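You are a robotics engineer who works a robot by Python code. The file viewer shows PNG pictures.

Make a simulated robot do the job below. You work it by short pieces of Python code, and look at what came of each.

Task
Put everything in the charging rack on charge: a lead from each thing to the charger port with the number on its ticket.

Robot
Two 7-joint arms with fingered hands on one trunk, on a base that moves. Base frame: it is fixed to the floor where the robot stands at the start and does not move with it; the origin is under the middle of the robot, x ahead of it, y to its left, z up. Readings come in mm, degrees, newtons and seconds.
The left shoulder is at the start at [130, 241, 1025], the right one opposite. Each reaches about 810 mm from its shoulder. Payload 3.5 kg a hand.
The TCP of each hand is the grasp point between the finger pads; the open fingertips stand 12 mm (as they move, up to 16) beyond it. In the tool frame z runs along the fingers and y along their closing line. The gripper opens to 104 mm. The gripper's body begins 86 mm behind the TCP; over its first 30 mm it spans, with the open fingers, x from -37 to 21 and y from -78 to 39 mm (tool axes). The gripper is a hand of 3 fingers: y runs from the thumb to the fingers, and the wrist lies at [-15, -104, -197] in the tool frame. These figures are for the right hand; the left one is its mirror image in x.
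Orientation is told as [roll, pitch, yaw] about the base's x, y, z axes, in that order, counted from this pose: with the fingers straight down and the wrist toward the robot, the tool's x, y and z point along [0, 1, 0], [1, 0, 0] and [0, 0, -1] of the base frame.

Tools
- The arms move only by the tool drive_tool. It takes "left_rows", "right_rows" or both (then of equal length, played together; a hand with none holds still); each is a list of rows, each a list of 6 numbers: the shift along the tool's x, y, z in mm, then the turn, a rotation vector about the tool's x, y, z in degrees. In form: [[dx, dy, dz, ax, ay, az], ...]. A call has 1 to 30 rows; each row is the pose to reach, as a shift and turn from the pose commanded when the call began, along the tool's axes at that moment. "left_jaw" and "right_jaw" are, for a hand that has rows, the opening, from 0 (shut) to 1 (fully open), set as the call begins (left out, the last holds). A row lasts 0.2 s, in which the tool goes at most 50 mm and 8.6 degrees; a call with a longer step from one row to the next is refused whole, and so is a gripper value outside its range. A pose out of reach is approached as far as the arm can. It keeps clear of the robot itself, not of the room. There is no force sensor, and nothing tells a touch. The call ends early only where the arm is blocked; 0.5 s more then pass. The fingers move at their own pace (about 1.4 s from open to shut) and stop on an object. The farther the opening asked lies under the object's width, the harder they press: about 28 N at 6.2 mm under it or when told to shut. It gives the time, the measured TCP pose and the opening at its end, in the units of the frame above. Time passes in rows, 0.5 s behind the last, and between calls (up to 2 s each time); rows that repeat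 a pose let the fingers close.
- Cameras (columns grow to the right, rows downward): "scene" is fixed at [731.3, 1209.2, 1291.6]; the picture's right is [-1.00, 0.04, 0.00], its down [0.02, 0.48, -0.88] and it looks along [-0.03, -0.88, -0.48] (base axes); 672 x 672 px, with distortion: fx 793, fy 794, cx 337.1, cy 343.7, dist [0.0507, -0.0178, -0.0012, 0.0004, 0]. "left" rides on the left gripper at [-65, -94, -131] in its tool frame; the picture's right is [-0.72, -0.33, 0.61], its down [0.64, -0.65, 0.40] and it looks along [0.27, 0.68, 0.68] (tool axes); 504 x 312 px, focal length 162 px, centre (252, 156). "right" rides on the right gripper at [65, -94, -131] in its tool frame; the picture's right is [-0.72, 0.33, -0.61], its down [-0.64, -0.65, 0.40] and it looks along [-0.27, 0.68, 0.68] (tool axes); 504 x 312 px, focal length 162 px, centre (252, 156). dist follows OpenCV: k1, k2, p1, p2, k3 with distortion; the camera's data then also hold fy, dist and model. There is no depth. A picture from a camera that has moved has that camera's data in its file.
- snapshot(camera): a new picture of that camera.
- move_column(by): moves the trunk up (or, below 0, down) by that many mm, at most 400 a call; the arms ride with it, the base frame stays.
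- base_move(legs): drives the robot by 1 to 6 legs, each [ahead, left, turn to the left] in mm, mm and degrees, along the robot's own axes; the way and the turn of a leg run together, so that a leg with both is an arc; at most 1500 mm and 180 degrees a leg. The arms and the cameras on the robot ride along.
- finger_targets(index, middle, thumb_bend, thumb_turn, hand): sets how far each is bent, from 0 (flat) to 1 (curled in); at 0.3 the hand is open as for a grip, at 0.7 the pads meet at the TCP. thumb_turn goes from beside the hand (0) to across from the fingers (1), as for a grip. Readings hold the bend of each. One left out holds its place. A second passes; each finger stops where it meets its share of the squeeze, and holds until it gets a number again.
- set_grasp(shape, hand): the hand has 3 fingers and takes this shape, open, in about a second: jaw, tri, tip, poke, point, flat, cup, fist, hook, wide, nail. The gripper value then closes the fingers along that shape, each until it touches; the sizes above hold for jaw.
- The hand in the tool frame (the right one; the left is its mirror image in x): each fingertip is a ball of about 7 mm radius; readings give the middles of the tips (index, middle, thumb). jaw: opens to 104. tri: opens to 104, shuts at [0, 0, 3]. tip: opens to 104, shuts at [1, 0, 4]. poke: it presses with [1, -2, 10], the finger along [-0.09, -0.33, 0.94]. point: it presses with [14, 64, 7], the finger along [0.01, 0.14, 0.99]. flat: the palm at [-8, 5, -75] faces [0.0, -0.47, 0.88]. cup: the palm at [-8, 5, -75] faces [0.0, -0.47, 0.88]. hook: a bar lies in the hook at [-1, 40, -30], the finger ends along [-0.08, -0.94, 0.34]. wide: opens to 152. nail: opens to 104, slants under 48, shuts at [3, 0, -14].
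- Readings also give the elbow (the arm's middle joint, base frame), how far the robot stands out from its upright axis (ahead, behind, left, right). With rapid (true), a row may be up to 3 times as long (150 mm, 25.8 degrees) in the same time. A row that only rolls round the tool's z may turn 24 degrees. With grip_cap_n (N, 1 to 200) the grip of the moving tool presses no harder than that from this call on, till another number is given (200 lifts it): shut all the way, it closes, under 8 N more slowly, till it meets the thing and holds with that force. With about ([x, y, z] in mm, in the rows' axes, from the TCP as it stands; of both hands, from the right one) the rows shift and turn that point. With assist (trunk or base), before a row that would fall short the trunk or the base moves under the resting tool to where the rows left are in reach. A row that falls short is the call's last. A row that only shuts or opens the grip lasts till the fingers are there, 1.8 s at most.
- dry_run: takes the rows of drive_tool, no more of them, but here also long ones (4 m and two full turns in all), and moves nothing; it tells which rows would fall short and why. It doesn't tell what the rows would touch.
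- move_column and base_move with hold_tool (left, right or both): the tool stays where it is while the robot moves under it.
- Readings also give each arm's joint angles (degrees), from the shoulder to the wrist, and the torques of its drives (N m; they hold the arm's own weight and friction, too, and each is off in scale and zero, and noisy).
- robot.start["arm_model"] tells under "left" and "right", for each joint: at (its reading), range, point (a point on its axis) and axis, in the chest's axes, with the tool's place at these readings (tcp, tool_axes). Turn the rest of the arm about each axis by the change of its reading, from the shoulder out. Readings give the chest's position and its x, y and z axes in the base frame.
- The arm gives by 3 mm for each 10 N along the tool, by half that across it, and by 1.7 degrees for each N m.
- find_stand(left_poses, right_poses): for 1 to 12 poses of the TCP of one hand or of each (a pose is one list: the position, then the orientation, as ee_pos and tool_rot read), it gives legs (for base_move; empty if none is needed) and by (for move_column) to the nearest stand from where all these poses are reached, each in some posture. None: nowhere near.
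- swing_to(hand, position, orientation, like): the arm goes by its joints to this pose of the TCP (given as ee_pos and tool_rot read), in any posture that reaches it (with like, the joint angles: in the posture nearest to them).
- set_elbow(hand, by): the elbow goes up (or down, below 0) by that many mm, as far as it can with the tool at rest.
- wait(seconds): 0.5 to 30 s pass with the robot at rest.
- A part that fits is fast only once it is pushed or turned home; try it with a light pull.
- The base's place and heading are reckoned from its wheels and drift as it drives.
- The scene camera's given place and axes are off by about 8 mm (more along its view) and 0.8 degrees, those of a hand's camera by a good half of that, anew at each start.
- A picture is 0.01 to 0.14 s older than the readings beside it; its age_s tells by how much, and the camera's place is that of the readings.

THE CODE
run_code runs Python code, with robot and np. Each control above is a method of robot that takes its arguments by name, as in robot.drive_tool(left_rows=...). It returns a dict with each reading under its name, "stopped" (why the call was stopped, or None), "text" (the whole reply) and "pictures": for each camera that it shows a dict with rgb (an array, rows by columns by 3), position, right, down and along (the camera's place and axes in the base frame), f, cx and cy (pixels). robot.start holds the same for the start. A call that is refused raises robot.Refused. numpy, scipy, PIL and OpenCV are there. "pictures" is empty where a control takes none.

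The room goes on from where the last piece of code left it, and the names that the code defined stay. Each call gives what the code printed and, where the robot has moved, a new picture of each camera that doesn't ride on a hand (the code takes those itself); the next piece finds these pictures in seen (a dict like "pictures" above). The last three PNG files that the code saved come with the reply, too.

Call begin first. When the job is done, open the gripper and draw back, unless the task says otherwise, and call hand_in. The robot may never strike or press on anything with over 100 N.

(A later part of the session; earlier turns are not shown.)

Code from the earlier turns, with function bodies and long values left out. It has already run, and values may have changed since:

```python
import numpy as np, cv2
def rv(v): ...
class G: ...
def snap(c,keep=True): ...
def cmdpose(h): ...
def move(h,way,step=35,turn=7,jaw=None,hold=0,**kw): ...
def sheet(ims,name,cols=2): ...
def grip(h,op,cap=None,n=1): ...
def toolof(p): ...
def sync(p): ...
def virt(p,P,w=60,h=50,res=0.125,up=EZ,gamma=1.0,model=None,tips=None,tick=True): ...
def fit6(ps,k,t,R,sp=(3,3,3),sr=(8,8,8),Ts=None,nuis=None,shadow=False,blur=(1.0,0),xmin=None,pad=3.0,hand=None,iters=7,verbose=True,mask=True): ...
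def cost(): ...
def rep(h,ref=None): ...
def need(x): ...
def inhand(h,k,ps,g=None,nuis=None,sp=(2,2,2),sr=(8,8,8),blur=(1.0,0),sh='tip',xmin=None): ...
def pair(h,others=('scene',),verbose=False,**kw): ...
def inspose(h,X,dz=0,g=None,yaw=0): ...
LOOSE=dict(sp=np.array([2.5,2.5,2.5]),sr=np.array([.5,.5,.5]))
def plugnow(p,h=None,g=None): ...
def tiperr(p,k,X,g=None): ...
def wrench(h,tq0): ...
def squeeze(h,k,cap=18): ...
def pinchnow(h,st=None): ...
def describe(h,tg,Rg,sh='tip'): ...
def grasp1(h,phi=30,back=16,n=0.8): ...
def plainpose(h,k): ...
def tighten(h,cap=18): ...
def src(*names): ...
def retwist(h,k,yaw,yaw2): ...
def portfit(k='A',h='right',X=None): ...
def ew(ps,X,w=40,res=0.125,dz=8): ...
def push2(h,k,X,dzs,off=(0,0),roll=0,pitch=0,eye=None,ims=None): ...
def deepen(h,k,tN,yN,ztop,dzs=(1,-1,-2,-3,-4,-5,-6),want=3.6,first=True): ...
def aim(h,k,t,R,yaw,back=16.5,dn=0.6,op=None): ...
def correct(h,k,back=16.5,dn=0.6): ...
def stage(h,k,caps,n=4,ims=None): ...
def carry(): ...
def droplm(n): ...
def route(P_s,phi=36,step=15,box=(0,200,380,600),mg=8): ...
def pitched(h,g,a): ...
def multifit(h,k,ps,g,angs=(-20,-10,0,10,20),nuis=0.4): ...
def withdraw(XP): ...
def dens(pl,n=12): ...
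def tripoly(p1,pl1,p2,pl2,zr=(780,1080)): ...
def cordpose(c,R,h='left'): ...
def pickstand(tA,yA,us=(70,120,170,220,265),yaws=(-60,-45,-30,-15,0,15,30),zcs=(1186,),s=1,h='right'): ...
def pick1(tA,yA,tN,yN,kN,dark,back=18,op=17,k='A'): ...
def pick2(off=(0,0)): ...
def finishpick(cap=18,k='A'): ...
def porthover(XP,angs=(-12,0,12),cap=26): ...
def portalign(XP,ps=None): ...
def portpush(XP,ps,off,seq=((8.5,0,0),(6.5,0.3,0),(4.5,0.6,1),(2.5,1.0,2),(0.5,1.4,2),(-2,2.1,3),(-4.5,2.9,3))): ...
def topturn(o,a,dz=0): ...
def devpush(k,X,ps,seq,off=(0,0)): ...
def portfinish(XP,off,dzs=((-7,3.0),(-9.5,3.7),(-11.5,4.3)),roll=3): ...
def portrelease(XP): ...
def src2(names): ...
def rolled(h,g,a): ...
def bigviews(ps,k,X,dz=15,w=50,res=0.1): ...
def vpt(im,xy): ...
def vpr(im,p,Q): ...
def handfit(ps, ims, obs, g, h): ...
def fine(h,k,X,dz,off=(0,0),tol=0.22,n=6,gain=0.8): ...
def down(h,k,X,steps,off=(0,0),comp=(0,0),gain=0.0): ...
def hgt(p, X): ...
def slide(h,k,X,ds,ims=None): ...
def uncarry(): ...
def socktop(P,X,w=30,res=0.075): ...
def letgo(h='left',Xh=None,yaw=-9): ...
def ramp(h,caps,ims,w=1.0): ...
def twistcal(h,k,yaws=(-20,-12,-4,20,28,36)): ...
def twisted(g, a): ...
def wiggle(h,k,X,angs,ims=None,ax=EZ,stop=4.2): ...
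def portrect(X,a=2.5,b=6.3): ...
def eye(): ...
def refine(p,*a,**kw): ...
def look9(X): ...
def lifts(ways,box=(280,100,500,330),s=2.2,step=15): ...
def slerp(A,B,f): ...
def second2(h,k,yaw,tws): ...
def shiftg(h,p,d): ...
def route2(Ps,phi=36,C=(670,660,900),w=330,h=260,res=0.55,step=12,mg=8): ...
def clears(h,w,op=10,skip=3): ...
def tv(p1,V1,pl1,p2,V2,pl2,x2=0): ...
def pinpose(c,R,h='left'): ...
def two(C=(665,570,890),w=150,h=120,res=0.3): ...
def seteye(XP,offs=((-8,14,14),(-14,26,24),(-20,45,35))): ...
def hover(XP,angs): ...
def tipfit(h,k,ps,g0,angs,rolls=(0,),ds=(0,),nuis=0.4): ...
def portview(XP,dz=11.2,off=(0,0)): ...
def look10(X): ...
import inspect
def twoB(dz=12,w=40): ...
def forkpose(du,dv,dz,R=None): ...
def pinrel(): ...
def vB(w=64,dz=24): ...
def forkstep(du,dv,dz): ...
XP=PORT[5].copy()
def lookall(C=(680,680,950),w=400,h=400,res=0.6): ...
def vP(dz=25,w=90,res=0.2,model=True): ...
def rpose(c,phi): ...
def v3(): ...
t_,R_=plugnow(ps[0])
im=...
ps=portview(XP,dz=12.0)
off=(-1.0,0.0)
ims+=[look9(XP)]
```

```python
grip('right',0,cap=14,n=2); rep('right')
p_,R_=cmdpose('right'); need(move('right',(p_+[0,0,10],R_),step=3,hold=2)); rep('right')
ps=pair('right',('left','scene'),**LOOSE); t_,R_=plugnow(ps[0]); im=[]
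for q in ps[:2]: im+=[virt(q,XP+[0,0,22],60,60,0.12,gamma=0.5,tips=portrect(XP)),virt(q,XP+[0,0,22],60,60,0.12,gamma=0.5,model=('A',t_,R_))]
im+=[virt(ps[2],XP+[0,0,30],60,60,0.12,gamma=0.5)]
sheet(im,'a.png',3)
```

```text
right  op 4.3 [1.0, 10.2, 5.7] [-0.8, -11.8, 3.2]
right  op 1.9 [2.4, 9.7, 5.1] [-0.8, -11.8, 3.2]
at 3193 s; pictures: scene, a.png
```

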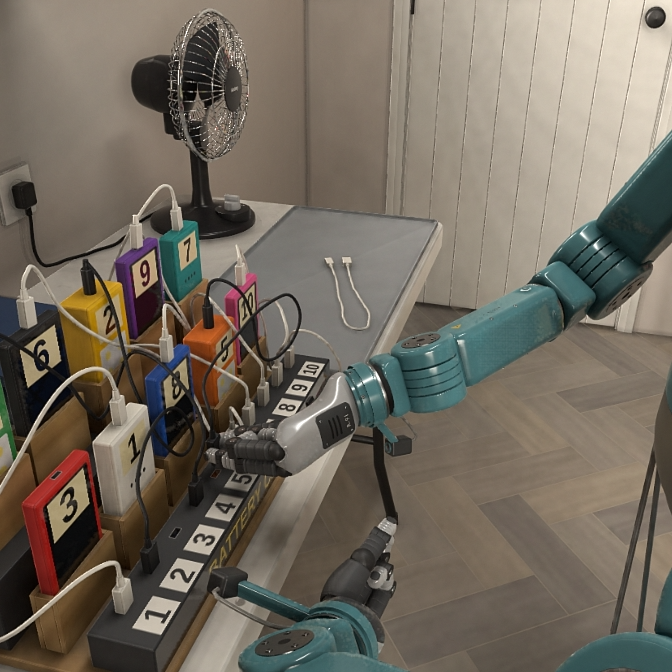

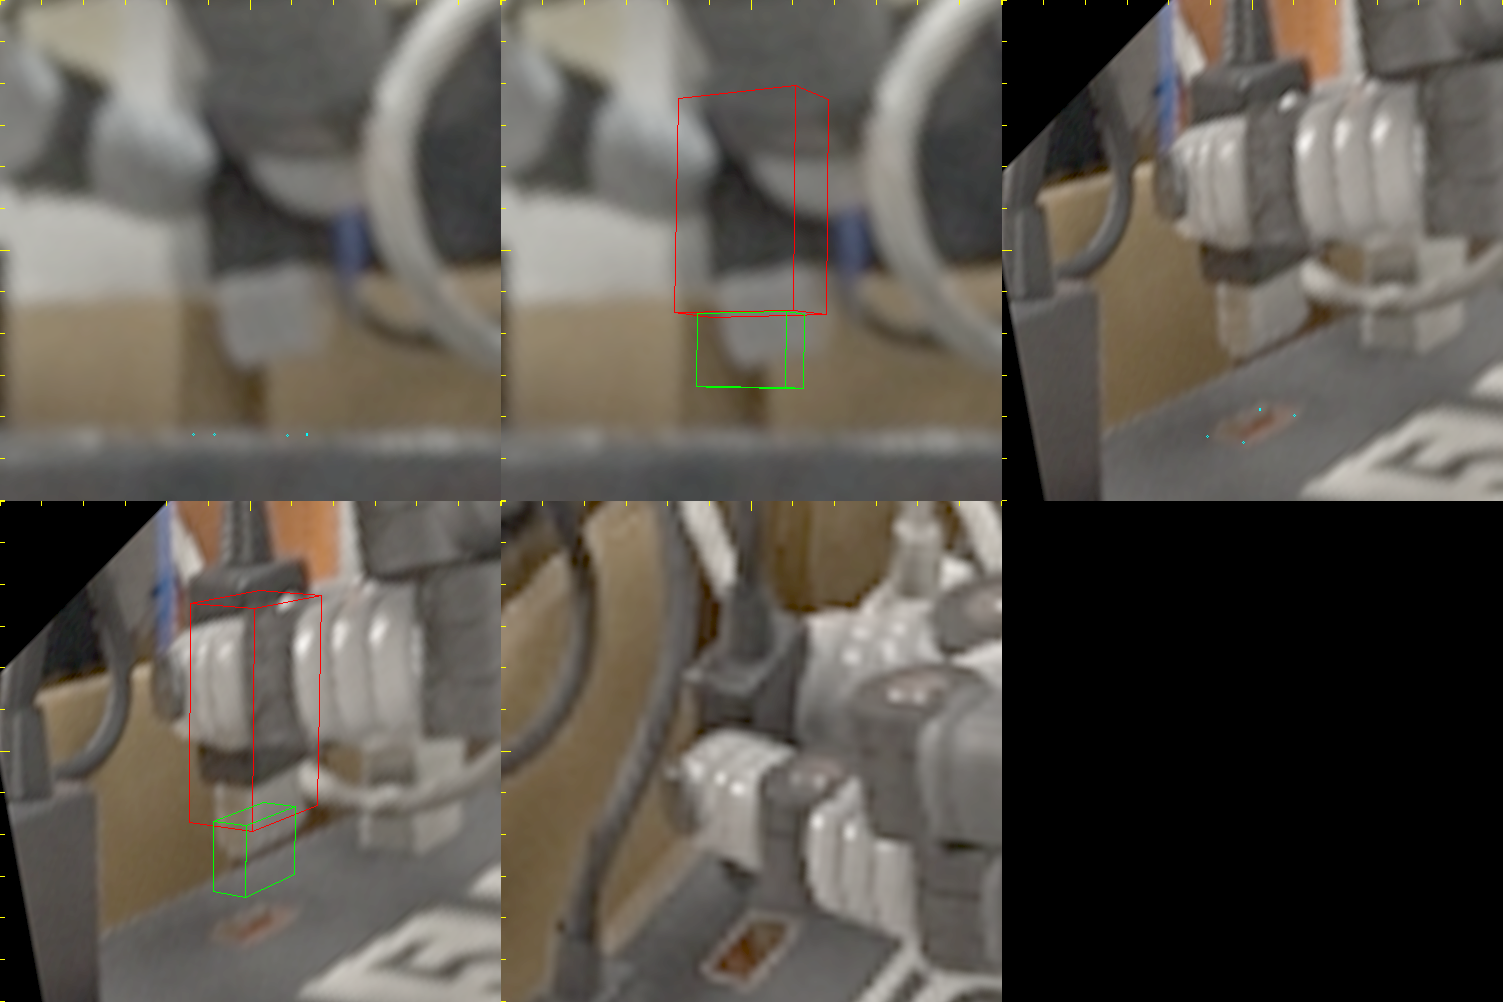

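```python
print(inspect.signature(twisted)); tg,Rg=G.g['right']; g1=(tg-Rg[:,0]*5,Rg); res=[]
Ts=[toolof(ps[0]),ps[1]['tool_right']]
for tw in (-20,-10,0,10,20):
  for ro in (-5,0,5):
    c_=g1[0]-g1[1][:,0]*13; Rn=g1[1]@rv(np.array([tw,0,ro],float)); gg=(c_+Rn[:,0]*13,Rn)
    r=fit6(ps[:2],'A',gg[0],gg[1],sp=(1.5,1.5,2.5),sr=(5,5,4),Ts=Ts,nuis=[0,0.4],hand='right',blur=(1.5,0.7,0),verbose=False,iters=5); res.append((cost(),r,G.fit,tw,ro))
res.sort(key=lambda o:o[0])
for o in res[:5]: print(round(o[0]*1000,1),o[3],o[4],end=' '); describe('right',*o[1])
G.g['right']=res[0][1]; t_,R_=plugnow(ps[0]); im=[]
for q in ps: im+=[virt(q,XP+[0,0,22],50,50,0.1,gamma=0.5),virt(q,XP+[0,0,22],50,50,0.1,gamma=0.5,model=('A',t_,R_))]
sheet(im[0::2]+im[1::2],'a.png',3)
```

```text
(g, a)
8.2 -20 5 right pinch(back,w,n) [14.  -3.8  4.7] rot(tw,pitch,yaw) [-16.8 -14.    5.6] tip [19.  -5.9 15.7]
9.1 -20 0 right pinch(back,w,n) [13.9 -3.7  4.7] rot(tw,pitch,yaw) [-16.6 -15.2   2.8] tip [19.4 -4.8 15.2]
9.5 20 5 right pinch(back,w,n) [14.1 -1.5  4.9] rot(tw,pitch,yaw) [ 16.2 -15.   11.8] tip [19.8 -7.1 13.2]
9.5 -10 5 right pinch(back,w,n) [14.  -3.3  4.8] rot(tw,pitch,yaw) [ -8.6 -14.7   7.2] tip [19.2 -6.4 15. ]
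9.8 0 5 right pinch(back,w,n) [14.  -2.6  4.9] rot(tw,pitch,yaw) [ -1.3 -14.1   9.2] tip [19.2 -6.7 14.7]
at 3193 s; pictures: a.png
```

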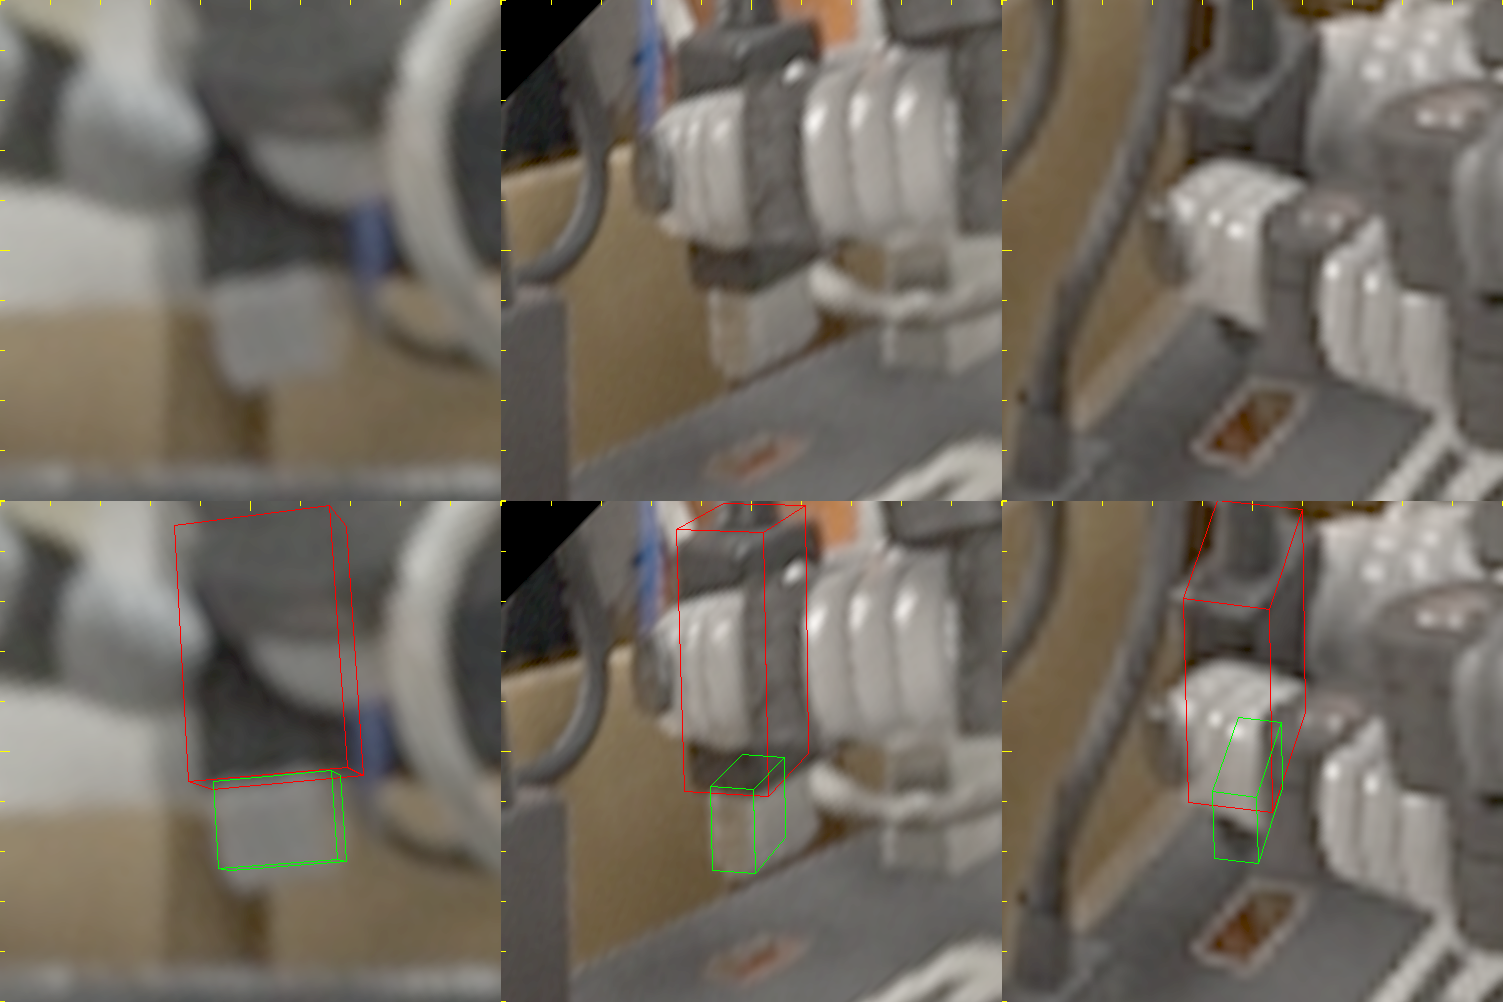

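```python
G.g['right']=[o for o in res if o[3]==0 and o[4]==5][0][1]; describe('right',*G.g['right'])
grip('right',0,cap=12,n=2); sync(ps[0])
p_,R_=inspose('right',XP,17); print(clears('right',(p_,R_)),clears('right',inspose('right',XP,4)))
need(move('right',(p_,R_),step=3,turn=2,hold=2)); rep('right')
ps=pair('right',('left',),**LOOSE); G.g['right']=inhand('right','A',ps,G.g['right'],nuis=[0,0.4],sp=(1.5,1.5,2),sr=(2,3,3),blur=(1.5,0.7,0))
print('err',*[x.round(1) for x in tiperr(ps[0],'A',XP)],ps[0].get('nlm'),ps[1].get('nlm'))
t_,R_=plugnow(ps[0]); im=[]
for q in ps: im+=[virt(q,XP+[0,0,17],50,50,0.1,gamma=0.5,tips=portrect(XP)),virt(q,XP+[0,0,17],50,50,0.1,gamma=0.5,model=('A',t_,R_))]
sheet(im,'a.png')
```

```text
right pinch(back,w,n) [14.  -2.6  4.9] rot(tw,pitch,yaw) [ -1.3 -14.1   9.2] tip [19.2 -6.7 14.7]
{'charger': (21, 5), 'port6': (19, 5), 'port4': (4, 4), 'cord2': (27, 4), 'cord4': (3, 4)} {'charger': (8, 5), 'port6': (19, 5), 'port4': (4, 4), 'cord2': (27, 4), 'cord4': (9, 4)}
right  op 2.8 [0.5, 10.4, 4.4] [-0.7, -12.4, 2.5]
fit A dx [-0.1  0.6  0.2 -0.1  0.4 -0.9  0.  -0. ] sd [0.47 0.48 0.47 1.75 1.25 1.86] [0.059, 0.134]
right pinch(back,w,n) [13.9 -3.4  4.6] rot(tw,pitch,yaw) [ -1.3 -13.6   8.4] tip [19.  -7.2 14.5]
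err [ 0.3 -0.3  8.8] [ 0.9 -0.3  0.2] 8 4
at 3195 s; pictures: scene, a.png
```

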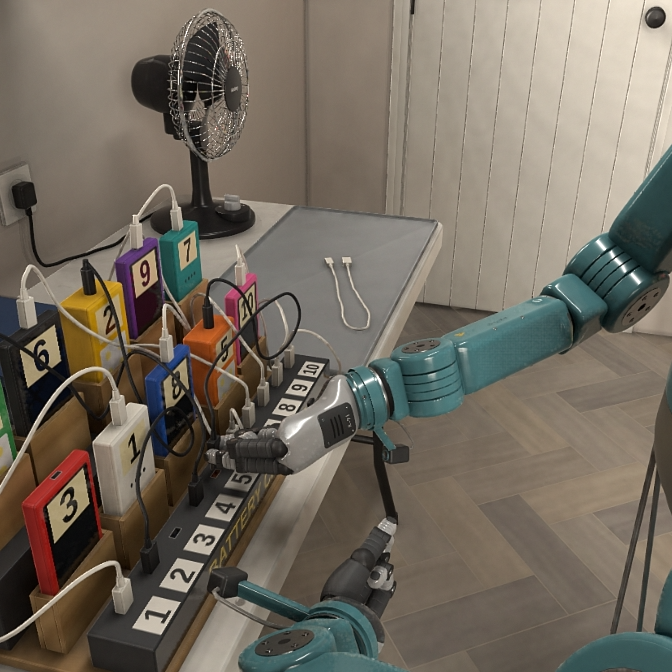

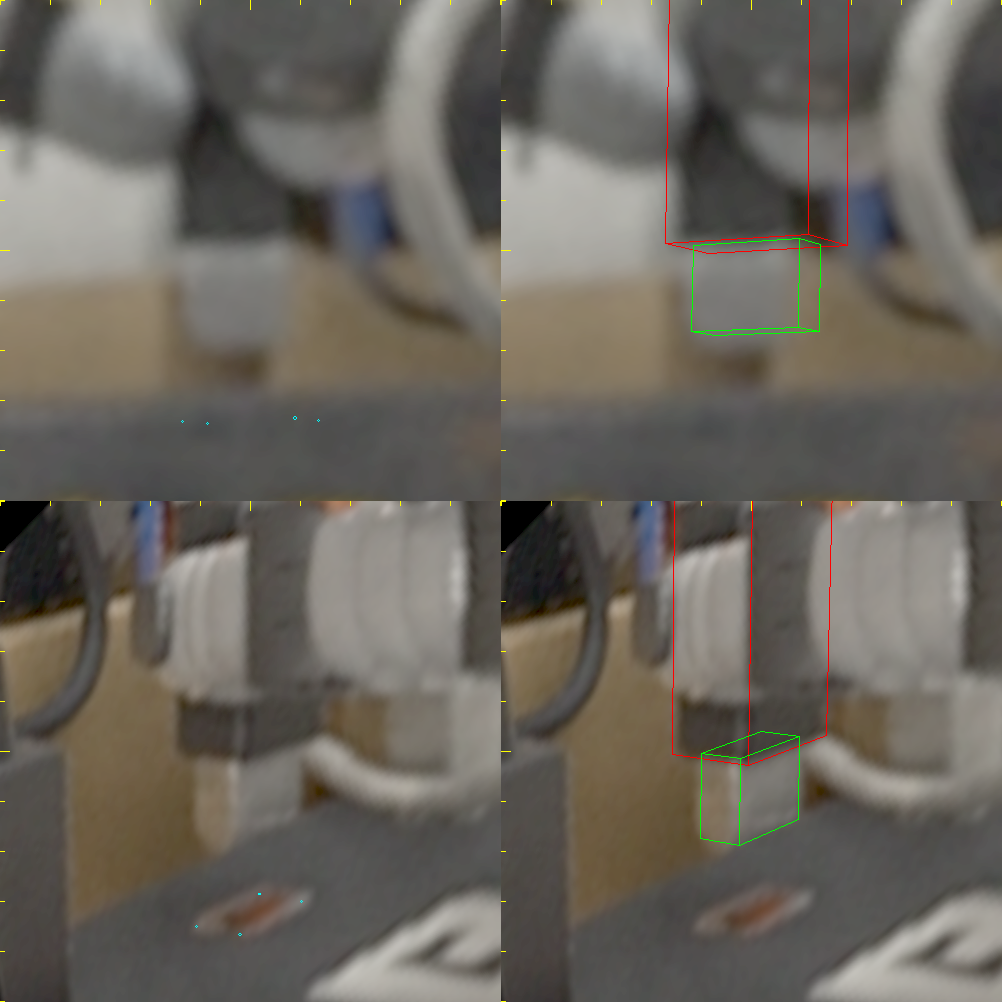

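```python
off=(0.0,-0.6)
p=fine('right','A',XP,11.8,off=off,gain=0.6,tol=0.25,n=6)
def vport(dz=7,w=32):
    ps=pair('right',('left',),**LOOSE); print('err',*[x.round(1) for x in tiperr(ps[0],'A',XP)],ps[0].get('nlm'),ps[1].get('nlm'),'F',wrench('right',G.tq0).round(1)); G.ps=ps; rep('right')
    return [virt(q,XP+[0,0,dz],w,w,w/400,gamma=0.5,tips=portrect(XP)) for q in ps[::-1]]
sheet(vport(),'a.png')
```

```text
[0.28 0.26 5.73] [0.54 0.28 1.79] [-0.04  0.09  1.07] [-0.06 -0.01 -0.14] 
err [-0.1 -0.6  3. ] [ 0.8 -0.2  0.2] 8 3 F [ 0.7 -0.9  0.3]
right  op 2.8 [0.5, 10.4, 4.4] [-0.7, -12.4, 2.5]
at 3197 s; pictures: scene, a.png
```

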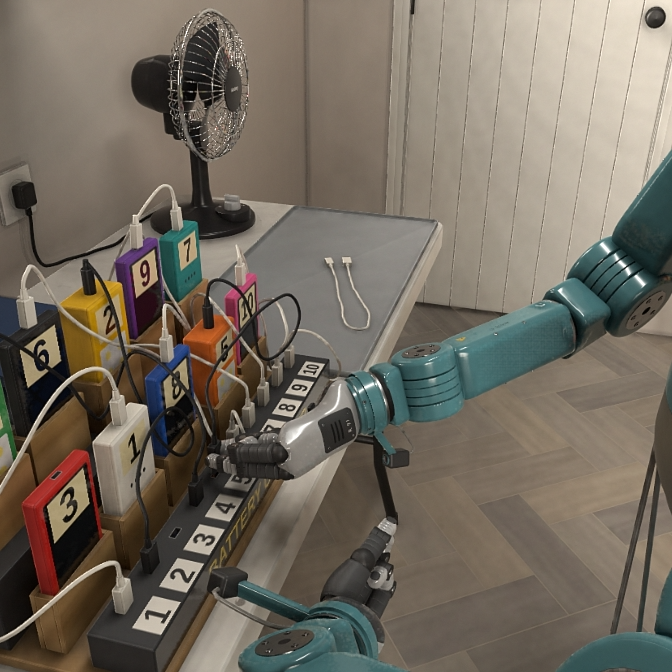

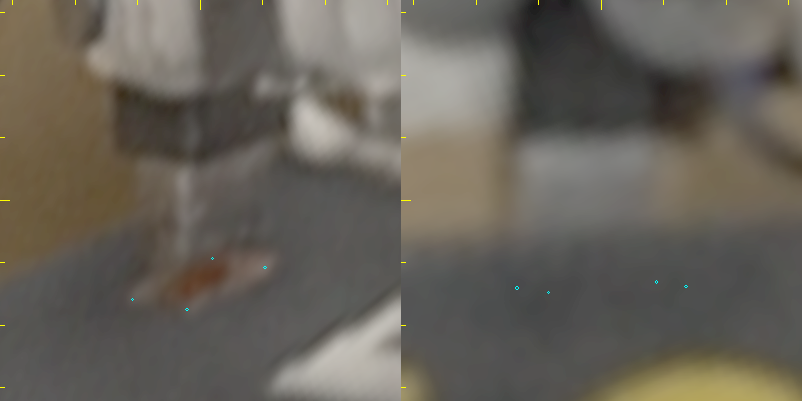

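```python
G.tq0=np.array(G.st['right_joint torques'])
def rel_(d,A=None,c=None):
    p_,R_=cmdpose('right'); p_=p_+np.array(d,float)
    if A is not None:
        c=p_+R_@pinchnow('right') if c is None else c; p_,R_=c+A@(p_-c),A@R_
    need(move('right',(p_,R_),step=1.5,turn=1.5,hold=1))
ims=[]
for i in range(2): rel_((-0.1,0,-1.5))
ims+=vport()
for i in range(2): rel_((0,0,-1.5))
ims+=vport(); sheet(ims,'a.png')
```

```text
err [-1.  -0.6  0.4] [ 0.9 -0.3  0.2] 8 3 F [ 2.8  1.9 -0.8]
right  op 2.8 [0.5, 10.4, 4.4] [-0.7, -12.4, 2.5]
err [-1.4  0.7 -2.1] [ 1.  -0.4  0.4] 8 3 F [1.4 1.3 1.8]
right  op 1.9 [0.5, 10.4, 4.4] [-1.2, -11.0, 2.9]
at 3201 s; pictures: scene, a.png
```

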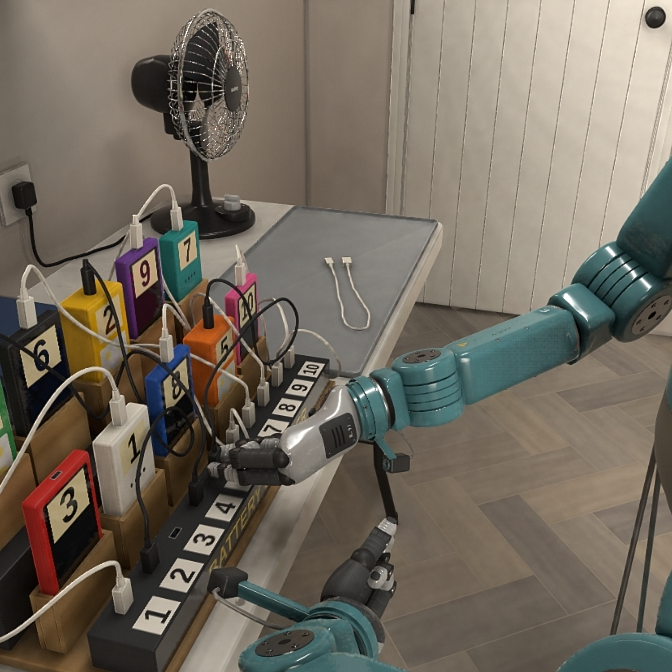

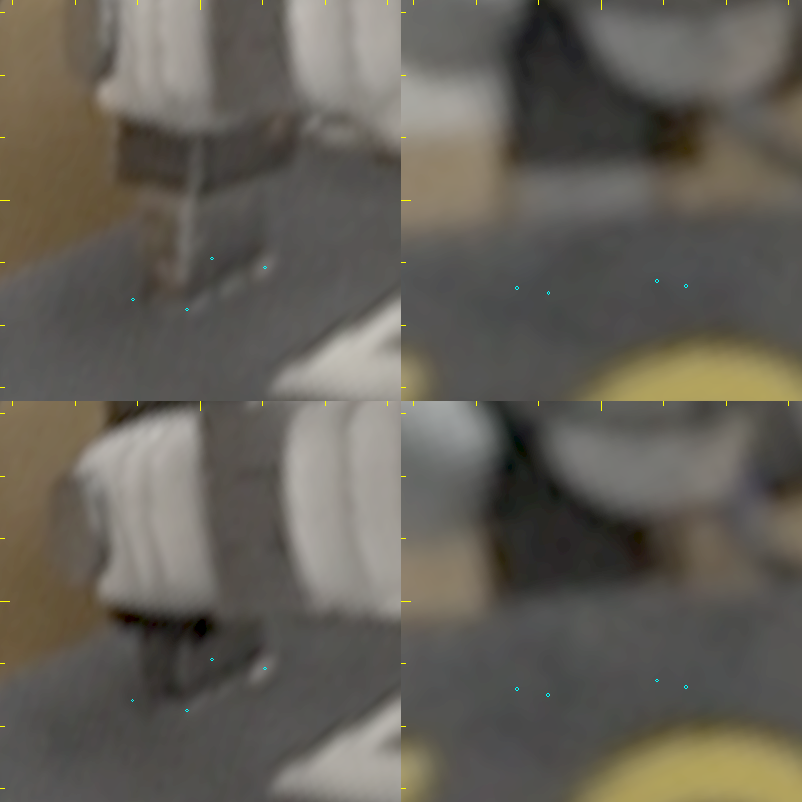

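```python
ims=[]
rel_((0.6,-1.2,-0.7)); ims+=vport(9,36)
rel_((0.3,-0.6,-1.5)); ims+=vport(9,36); sheet(ims,'a.png')
```

```text
err [-0.9  0.7 -1.9] [ 1.1 -0.4  0.4] 8 3 F [0.5 3.3 3. ]
right  op 1.0 [4.6, 11.3, 5.5] [-1.5, -9.8, 3.0]
err [-0.7  0.5 -2.7] [ 1.1 -0.4  0.5] 8 3 F [0.4 3.8 4.8]
right  op 1.1 [4.6, 11.3, 5.5] [-1.5, -9.8, 3.0]
at 3202 s; pictures: scene, a.png
```

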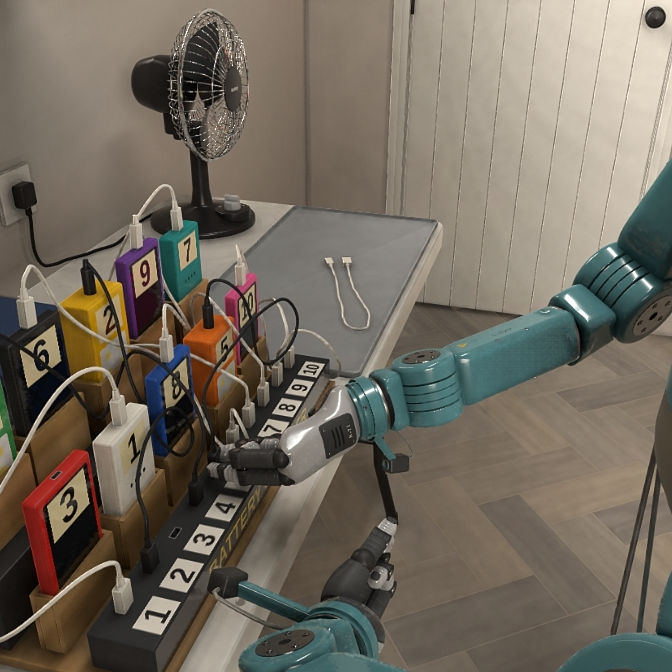

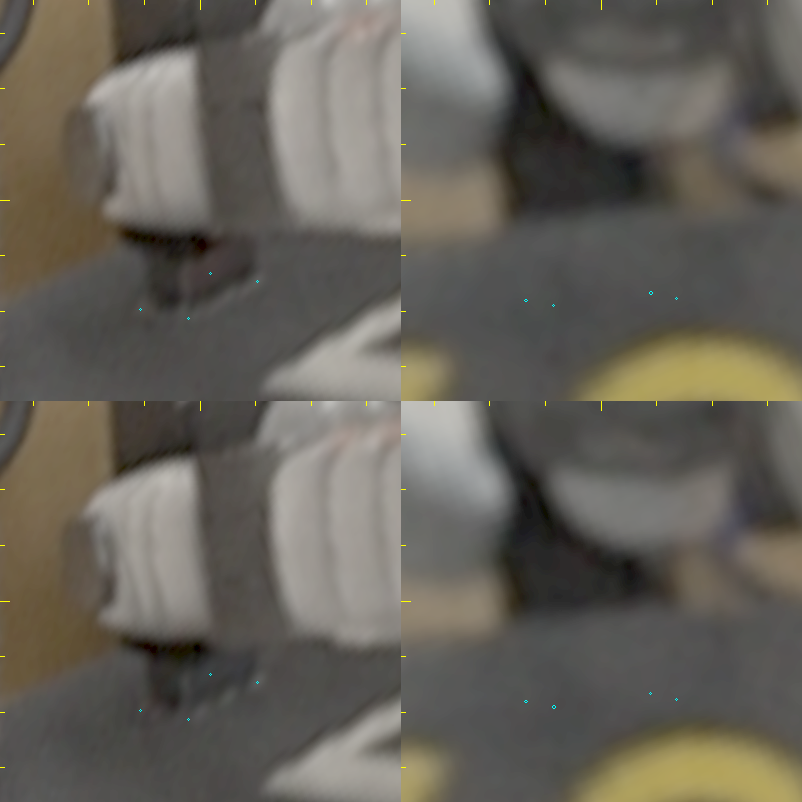

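```python
rel_((0,1.0,2.0)); grip('right',19,cap=200,n=5); ims=vport(18,60)
ims+=[virt(snap('scene'),XP+[0,0,25],60,60,0.15,gamma=0.5)]; sheet(ims,'a.png',3)
```

```text
err [ 0.2 -1.6 -2.9] [ 0.9 -0.3  0.2] 8 3 F [ 1.2  0.6 -0.5]
right  op 19.4 [-0.5, 17.0, 4.1] [-0.5, -17.2, 2.5]
at 3205 s; pictures: scene, a.png
```

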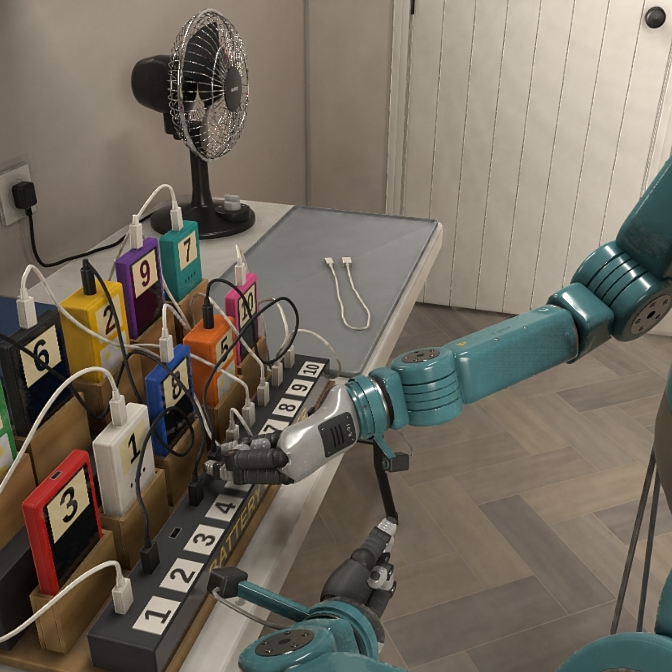

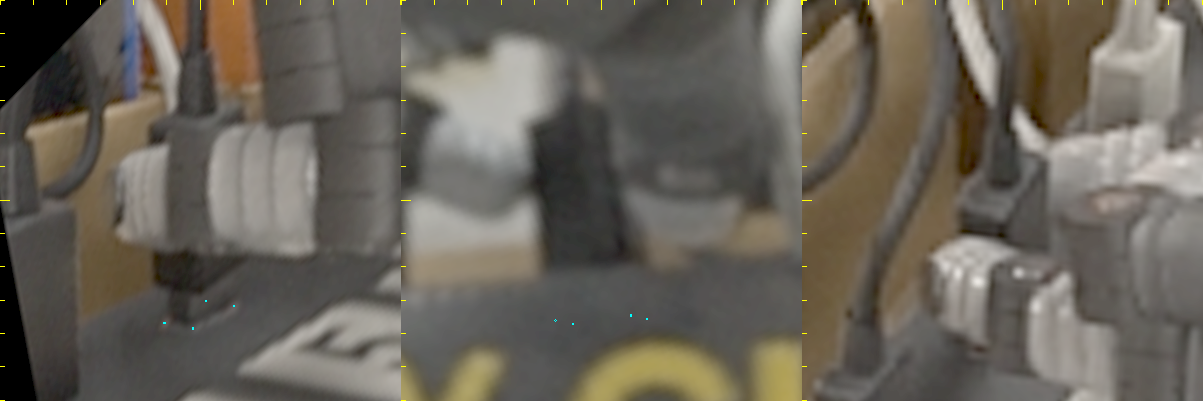

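```python
sync(G.ps[0]); G.g['right']=grasp1('right',28,19.0,2.2); describe('right',*G.g['right'])
p_,R_=inspose('right',XP+[0,1.2,0],5.5); print(clears('right',(p_,R_)))
need(move('right',(p_,R_),step=2,turn=2,hold=2)); p=fine('right','A',XP,5.5,off=(0,1.2),gain=0.6,tol=0.4,n=3)
G.tq0=np.array(G.st['right_joint torques']); ims=vport(18,60)
grip('right',0,cap=4,n=7); ims+=vport(18,60); sheet(ims,'a.png')
```

```text
right pinch(back,w,n) [19.   0.   2.2] rot(tw,pitch,yaw) [ 0. -2.  0.] tip [22.9  0.2 18.7]
{'charger': (22, 3), 'port6': (13, 5), 'port4': (-3, 4), 'cord2': (20, 4), 'cord4': (0, 4)}
[ 1.08 -0.01 -0.68] [-0.1   0.13  0.8 ] [-0.13 -0.17 -0.51] 
err [-0.1  1.  -3.7] [ 0. -0. -0.] 9 4 F [-0. -0. -0.]
right  op 19.4 [-0.5, 17.0, 4.1] [0.0, -17.1, 2.3]
err [-0.2  1.5 -3.5] [ 0.1  0.  -0. ] 9 4 F [ 3.4  3.3 -1.5]
right  op 11.8 [0.2, 11.5, 4.7] [0.7, -13.5, 2.8]
at 3210 s; pictures: scene, a.png
```

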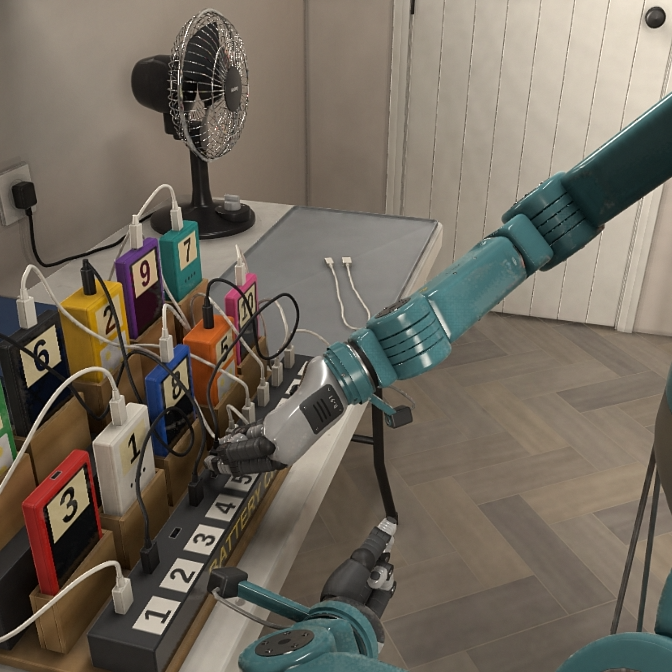

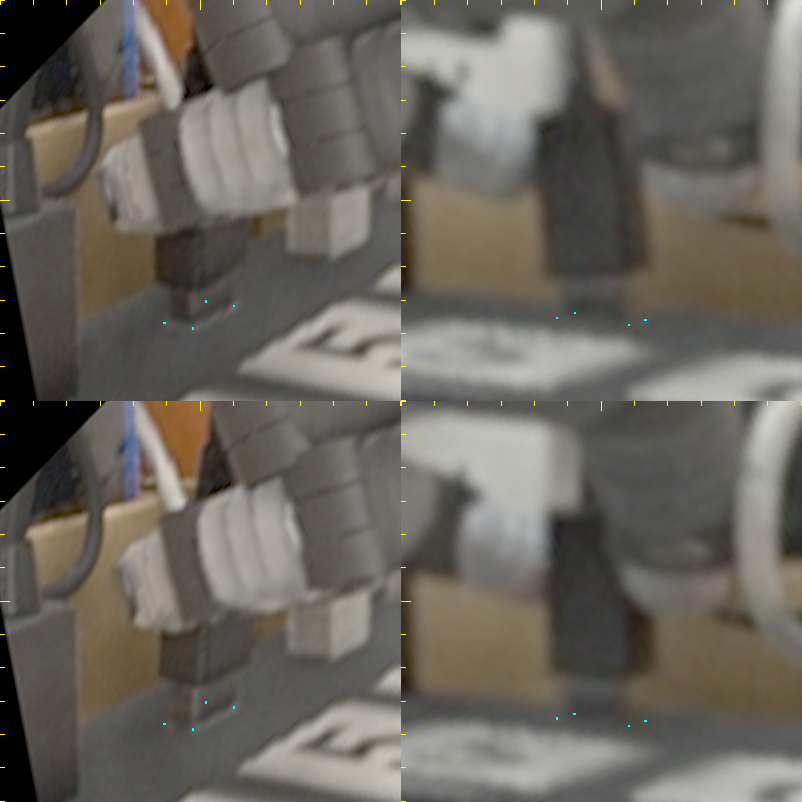

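```python
for c_ in (8,13,20): grip('right',0,cap=c_,n=2)
rep('right'); sync(G.ps[0]); off=(0.0,1.2); ims=vport(18,60)
for dz,dv,r in [(3.5,0.3,0.5),(1.5,0.8,1.5),(-0.5,1.4,2),(-3,2.2,3)]: push2('right','A',XP,[dz],off=(off[0],off[1]-dv),roll=r)
ims+=vport(18,60); sheet(ims,'a.png')
```

```text
right  op 8.5 [1.0, 12.7, 4.0] [0.6, -11.7, 3.3]
err [-0.2  1.3 -3.5] [ 0.  0. -0.] 9 4 F [0.9 1.3 0.1]
right  op 8.5 [1.0, 12.7, 4.0] [0.6, -11.7, 3.3]
cmd 3.5 pinch [-2.6  2.  23.9] F [2.1 3.3 1.4] lm 9 [1.3, 12.6, 5.3] [0.6, -11.7, 3.3]
cmd 1.5 pinch [-3.4  2.3 22.7] F [1.7 2.9 4.5] lm 8 [1.5, 13.3, 4.0] [-0.8, -11.9, 2.2]
cmd -0.5 pinch [-3.1  2.1 22. ] F [2.  4.2 5.2] lm 8 [1.5, 13.3, 4.0] [-2.3, -12.4, 2.0]
cmd -3.0 pinch [-4.1  2.3 21.1] F [2.  4.9 7.6] lm 8 [1.5, 13.3, 4.0] [-1.4, -10.9, 2.1]
err [-1.5  2.7 -6.6] [ 3.3 -0.7  0.2] 8 3 F [2.  4.9 7.6]
right  op 8.0 [1.5, 13.3, 4.0] [-1.4, -10.9, 2.1]
at 3215 s; pictures: scene, a.png
```

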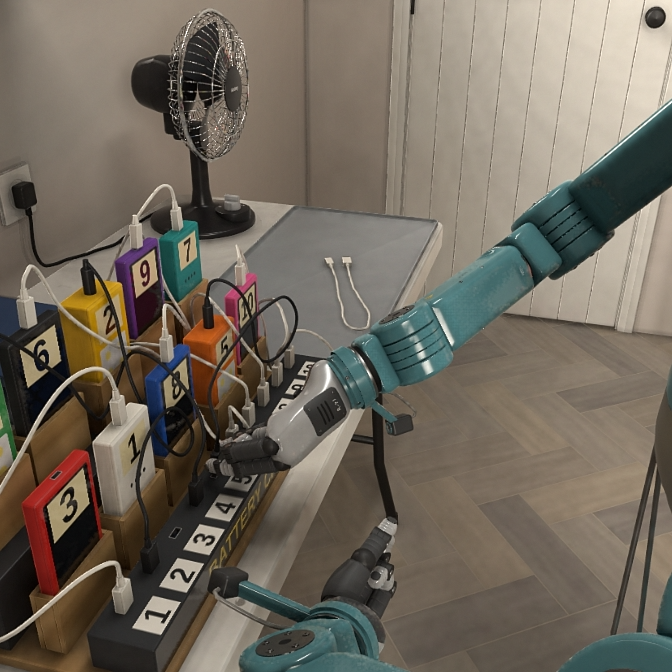

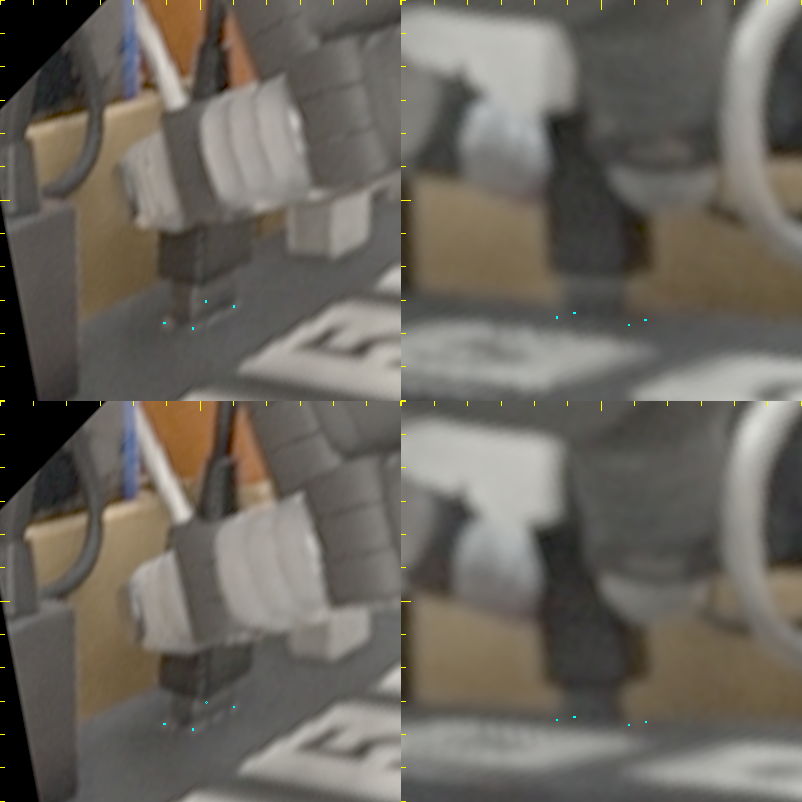

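```python
grip('right',0,cap=23,n=2); ims=[]
for dz,du,dv,r in [(-3,1.5,2.0,3),(-4.5,2.8,2.2,3)]: push2('right','A',XP,[dz],off=(du,off[1]-dv),roll=r)
ims+=vport(18,60)
for dz,du,dv,r in [(-7,3.2,2.8,3.5),(-9,3.4,3.3,4)]: push2('right','A',XP,[dz],off=(du,off[1]-dv),roll=r)
ims+=vport(18,60); sheet(ims,'a.png')
```

```text
cmd -3.0 pinch [-2.5  2.7 20.5] F [2.7 5.4 6.4] lm 8 [1.5, 13.3, 4.0] [-3.3, -11.1, 1.6]
cmd -4.5 pinch [-2.   2.7 20.1] F [0.4 5.1 8.5] lm 8 [1.5, 13.3, 4.0] [-3.3, -11.1, 1.6]
err [ 0.4  3.1 -7.6] [ 3.4 -0.6  0.3] 8 2 F [0.4 5.1 8.5]
right  op 7.8 [1.5, 13.3, 4.0] [-3.3, -11.1, 1.6]
cmd -7.0 pinch [-1.   2.5 18.2] F [ 1.5  5.9 10. ] lm 8 [1.5, 13.3, 4.0] [-3.7, -12.0, 2.3]
cmd -9.0 pinch [-0.9  3.2 17. ] F [ 3.   7.9 10.3] lm 8 [1.5, 13.3, 4.0] [-5.1, -10.5, 1.9]
err [  1.6   3.8 -10.7] [ 4.3 -0.4  0.4] 8 2 F [ 3.   7.9 10.3]
right  op 7.8 [1.5, 13.3, 4.0] [-5.1, -10.5, 1.9]
at 3218 s; pictures: scene, a.png
```

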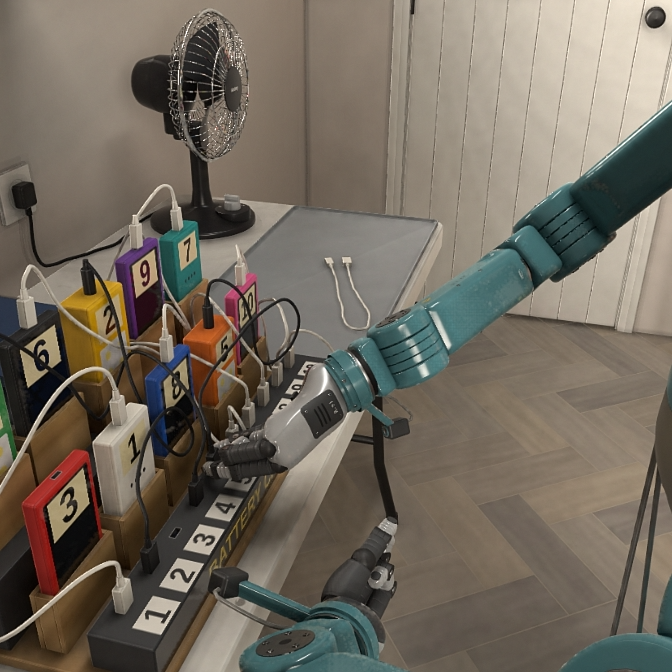

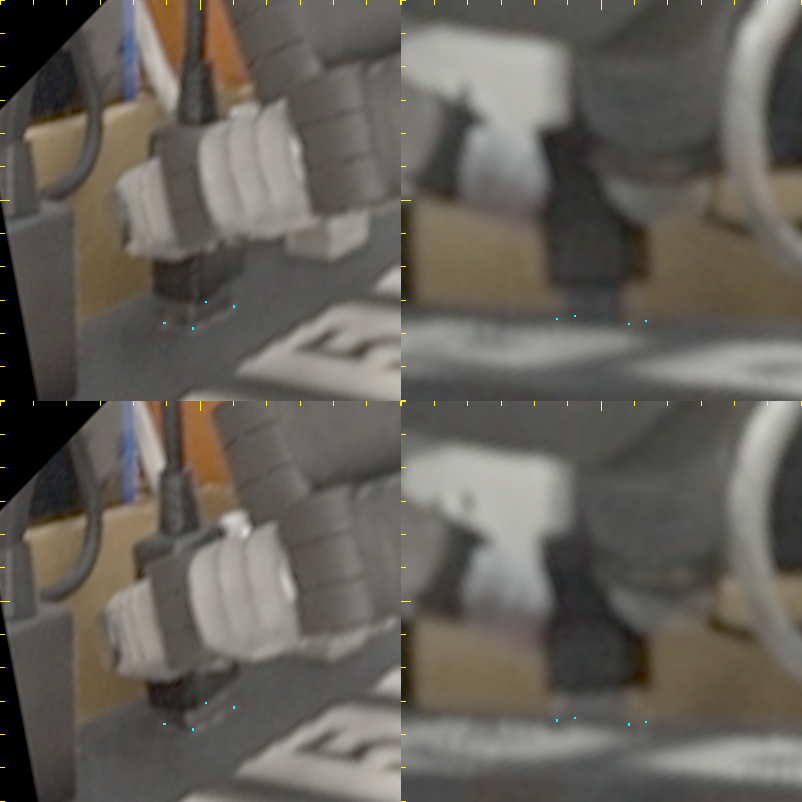

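```python
ims=[]
for dz,du,dv,r in [(-9,2.6,4.6,4),(-9,2.0,5.8,4.5)]: push2('right','A',XP,[dz],off=(du,off[1]-dv),roll=r)
ims+=vport(18,60)
for dz,du,dv,r in [(-11,2.0,6.3,4.5),(-13,2.0,6.6,4.5)]: push2('right','A',XP,[dz],off=(du,off[1]-dv),roll=r)
ims+=vport(18,60); sheet(ims,'a.png')
```

```text
cmd -9.0 pinch [-1.7  2.3 15.8] F [ 6.2 10.8  6.4] lm 8 [0.6, 14.2, 5.3] [-3.6, -10.8, 1.5]
cmd -9.0 pinch [-2.1  1.1 15.6] F [ 4.6 10.3  7. ] lm 8 [0.6, 14.2, 5.3] [-3.6, -10.8, 1.5]
err [  0.4   1.7 -12.2] [ 4.9 -0.6  0.3] 8 3 F [ 4.6 10.3  7. ]
right  op 7.7 [0.6, 14.2, 5.3] [-3.6, -10.8, 1.5]
cmd -11.0 pinch [-2.3  0.9 14.3] F [1.9 7.7 9.3] lm 8 [0.6, 14.2, 5.3] [-3.6, -10.8, 1.5]
cmd -13.0 pinch [-1.9  0.9 13.6] F [ 6.8 10.9  7.8] lm 8 [0.6, 14.2, 5.3] [-3.6, -10.8, 1.5]
err [  0.6   1.5 -14.1] [ 5.  -0.7  0.4] 8 2 F [ 6.8 10.9  7.8]
right  op 7.7 [0.6, 14.2, 5.3] [-3.6, -10.8, 1.5]
at 3221 s; pictures: scene, a.png
```

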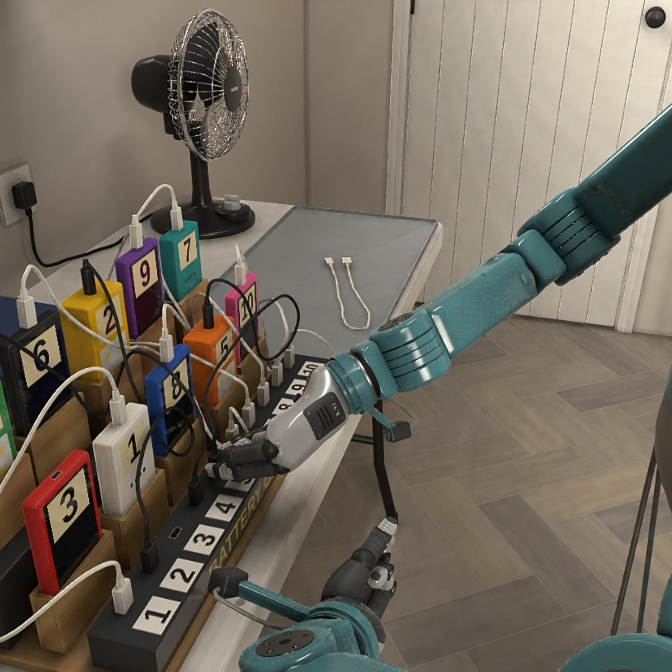

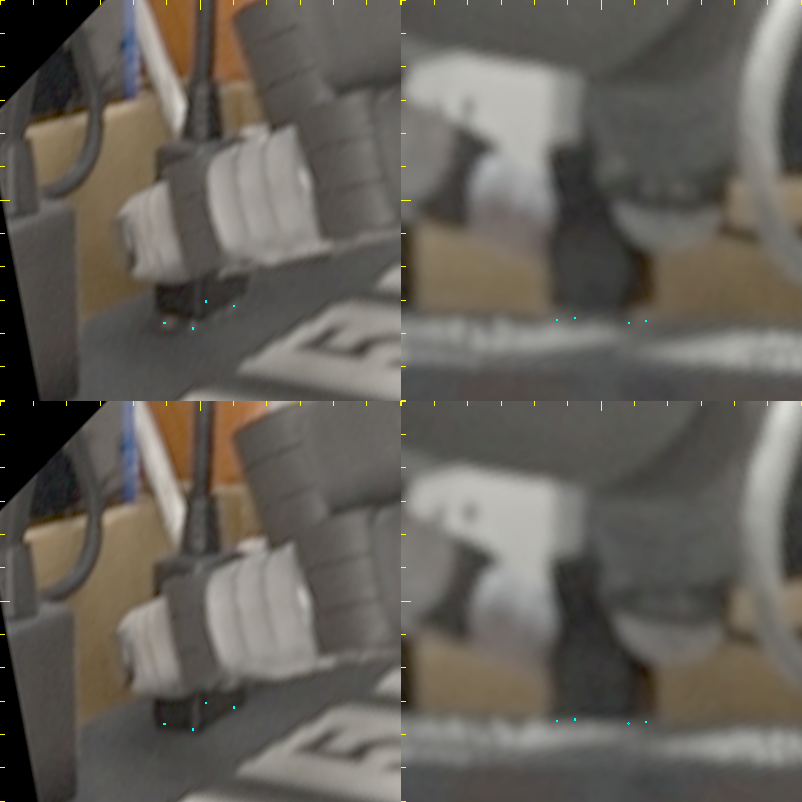

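```python
ims=[look9(XP)]
for dz,du,dv,r in [(-15,2.2,6.4,4.5),(-17,2.4,6.4,4.5)]: push2('right','A',XP,[dz],off=(du,off[1]-dv),roll=r); ims+=[look9(XP)]
ims+=[vport(18,60)[1]]; sheet(ims,'a.png')
```

```text
cmd -15.0 pinch [-1.4  1.8 12.6] F [ 1.4  6.4 13.4] lm 8 [0.2, 14.8, 5.2] [-4.6, -9.6, 1.7]
cmd -17.0 pinch [-1.5  1.4 11.1] F [ 0.5  5.6 15. ] lm 8 [0.2, 14.8, 5.2] [-5.6, -10.2, 2.0]
err [  1.1   1.5 -16.6] [ 5.1 -0.9  0.4] 8 2 F [ 0.5  5.6 15. ]
right  op 7.5 [0.2, 14.8, 5.2] [-5.6, -10.2, 2.0]
at 3223 s; pictures: scene, a.png
```

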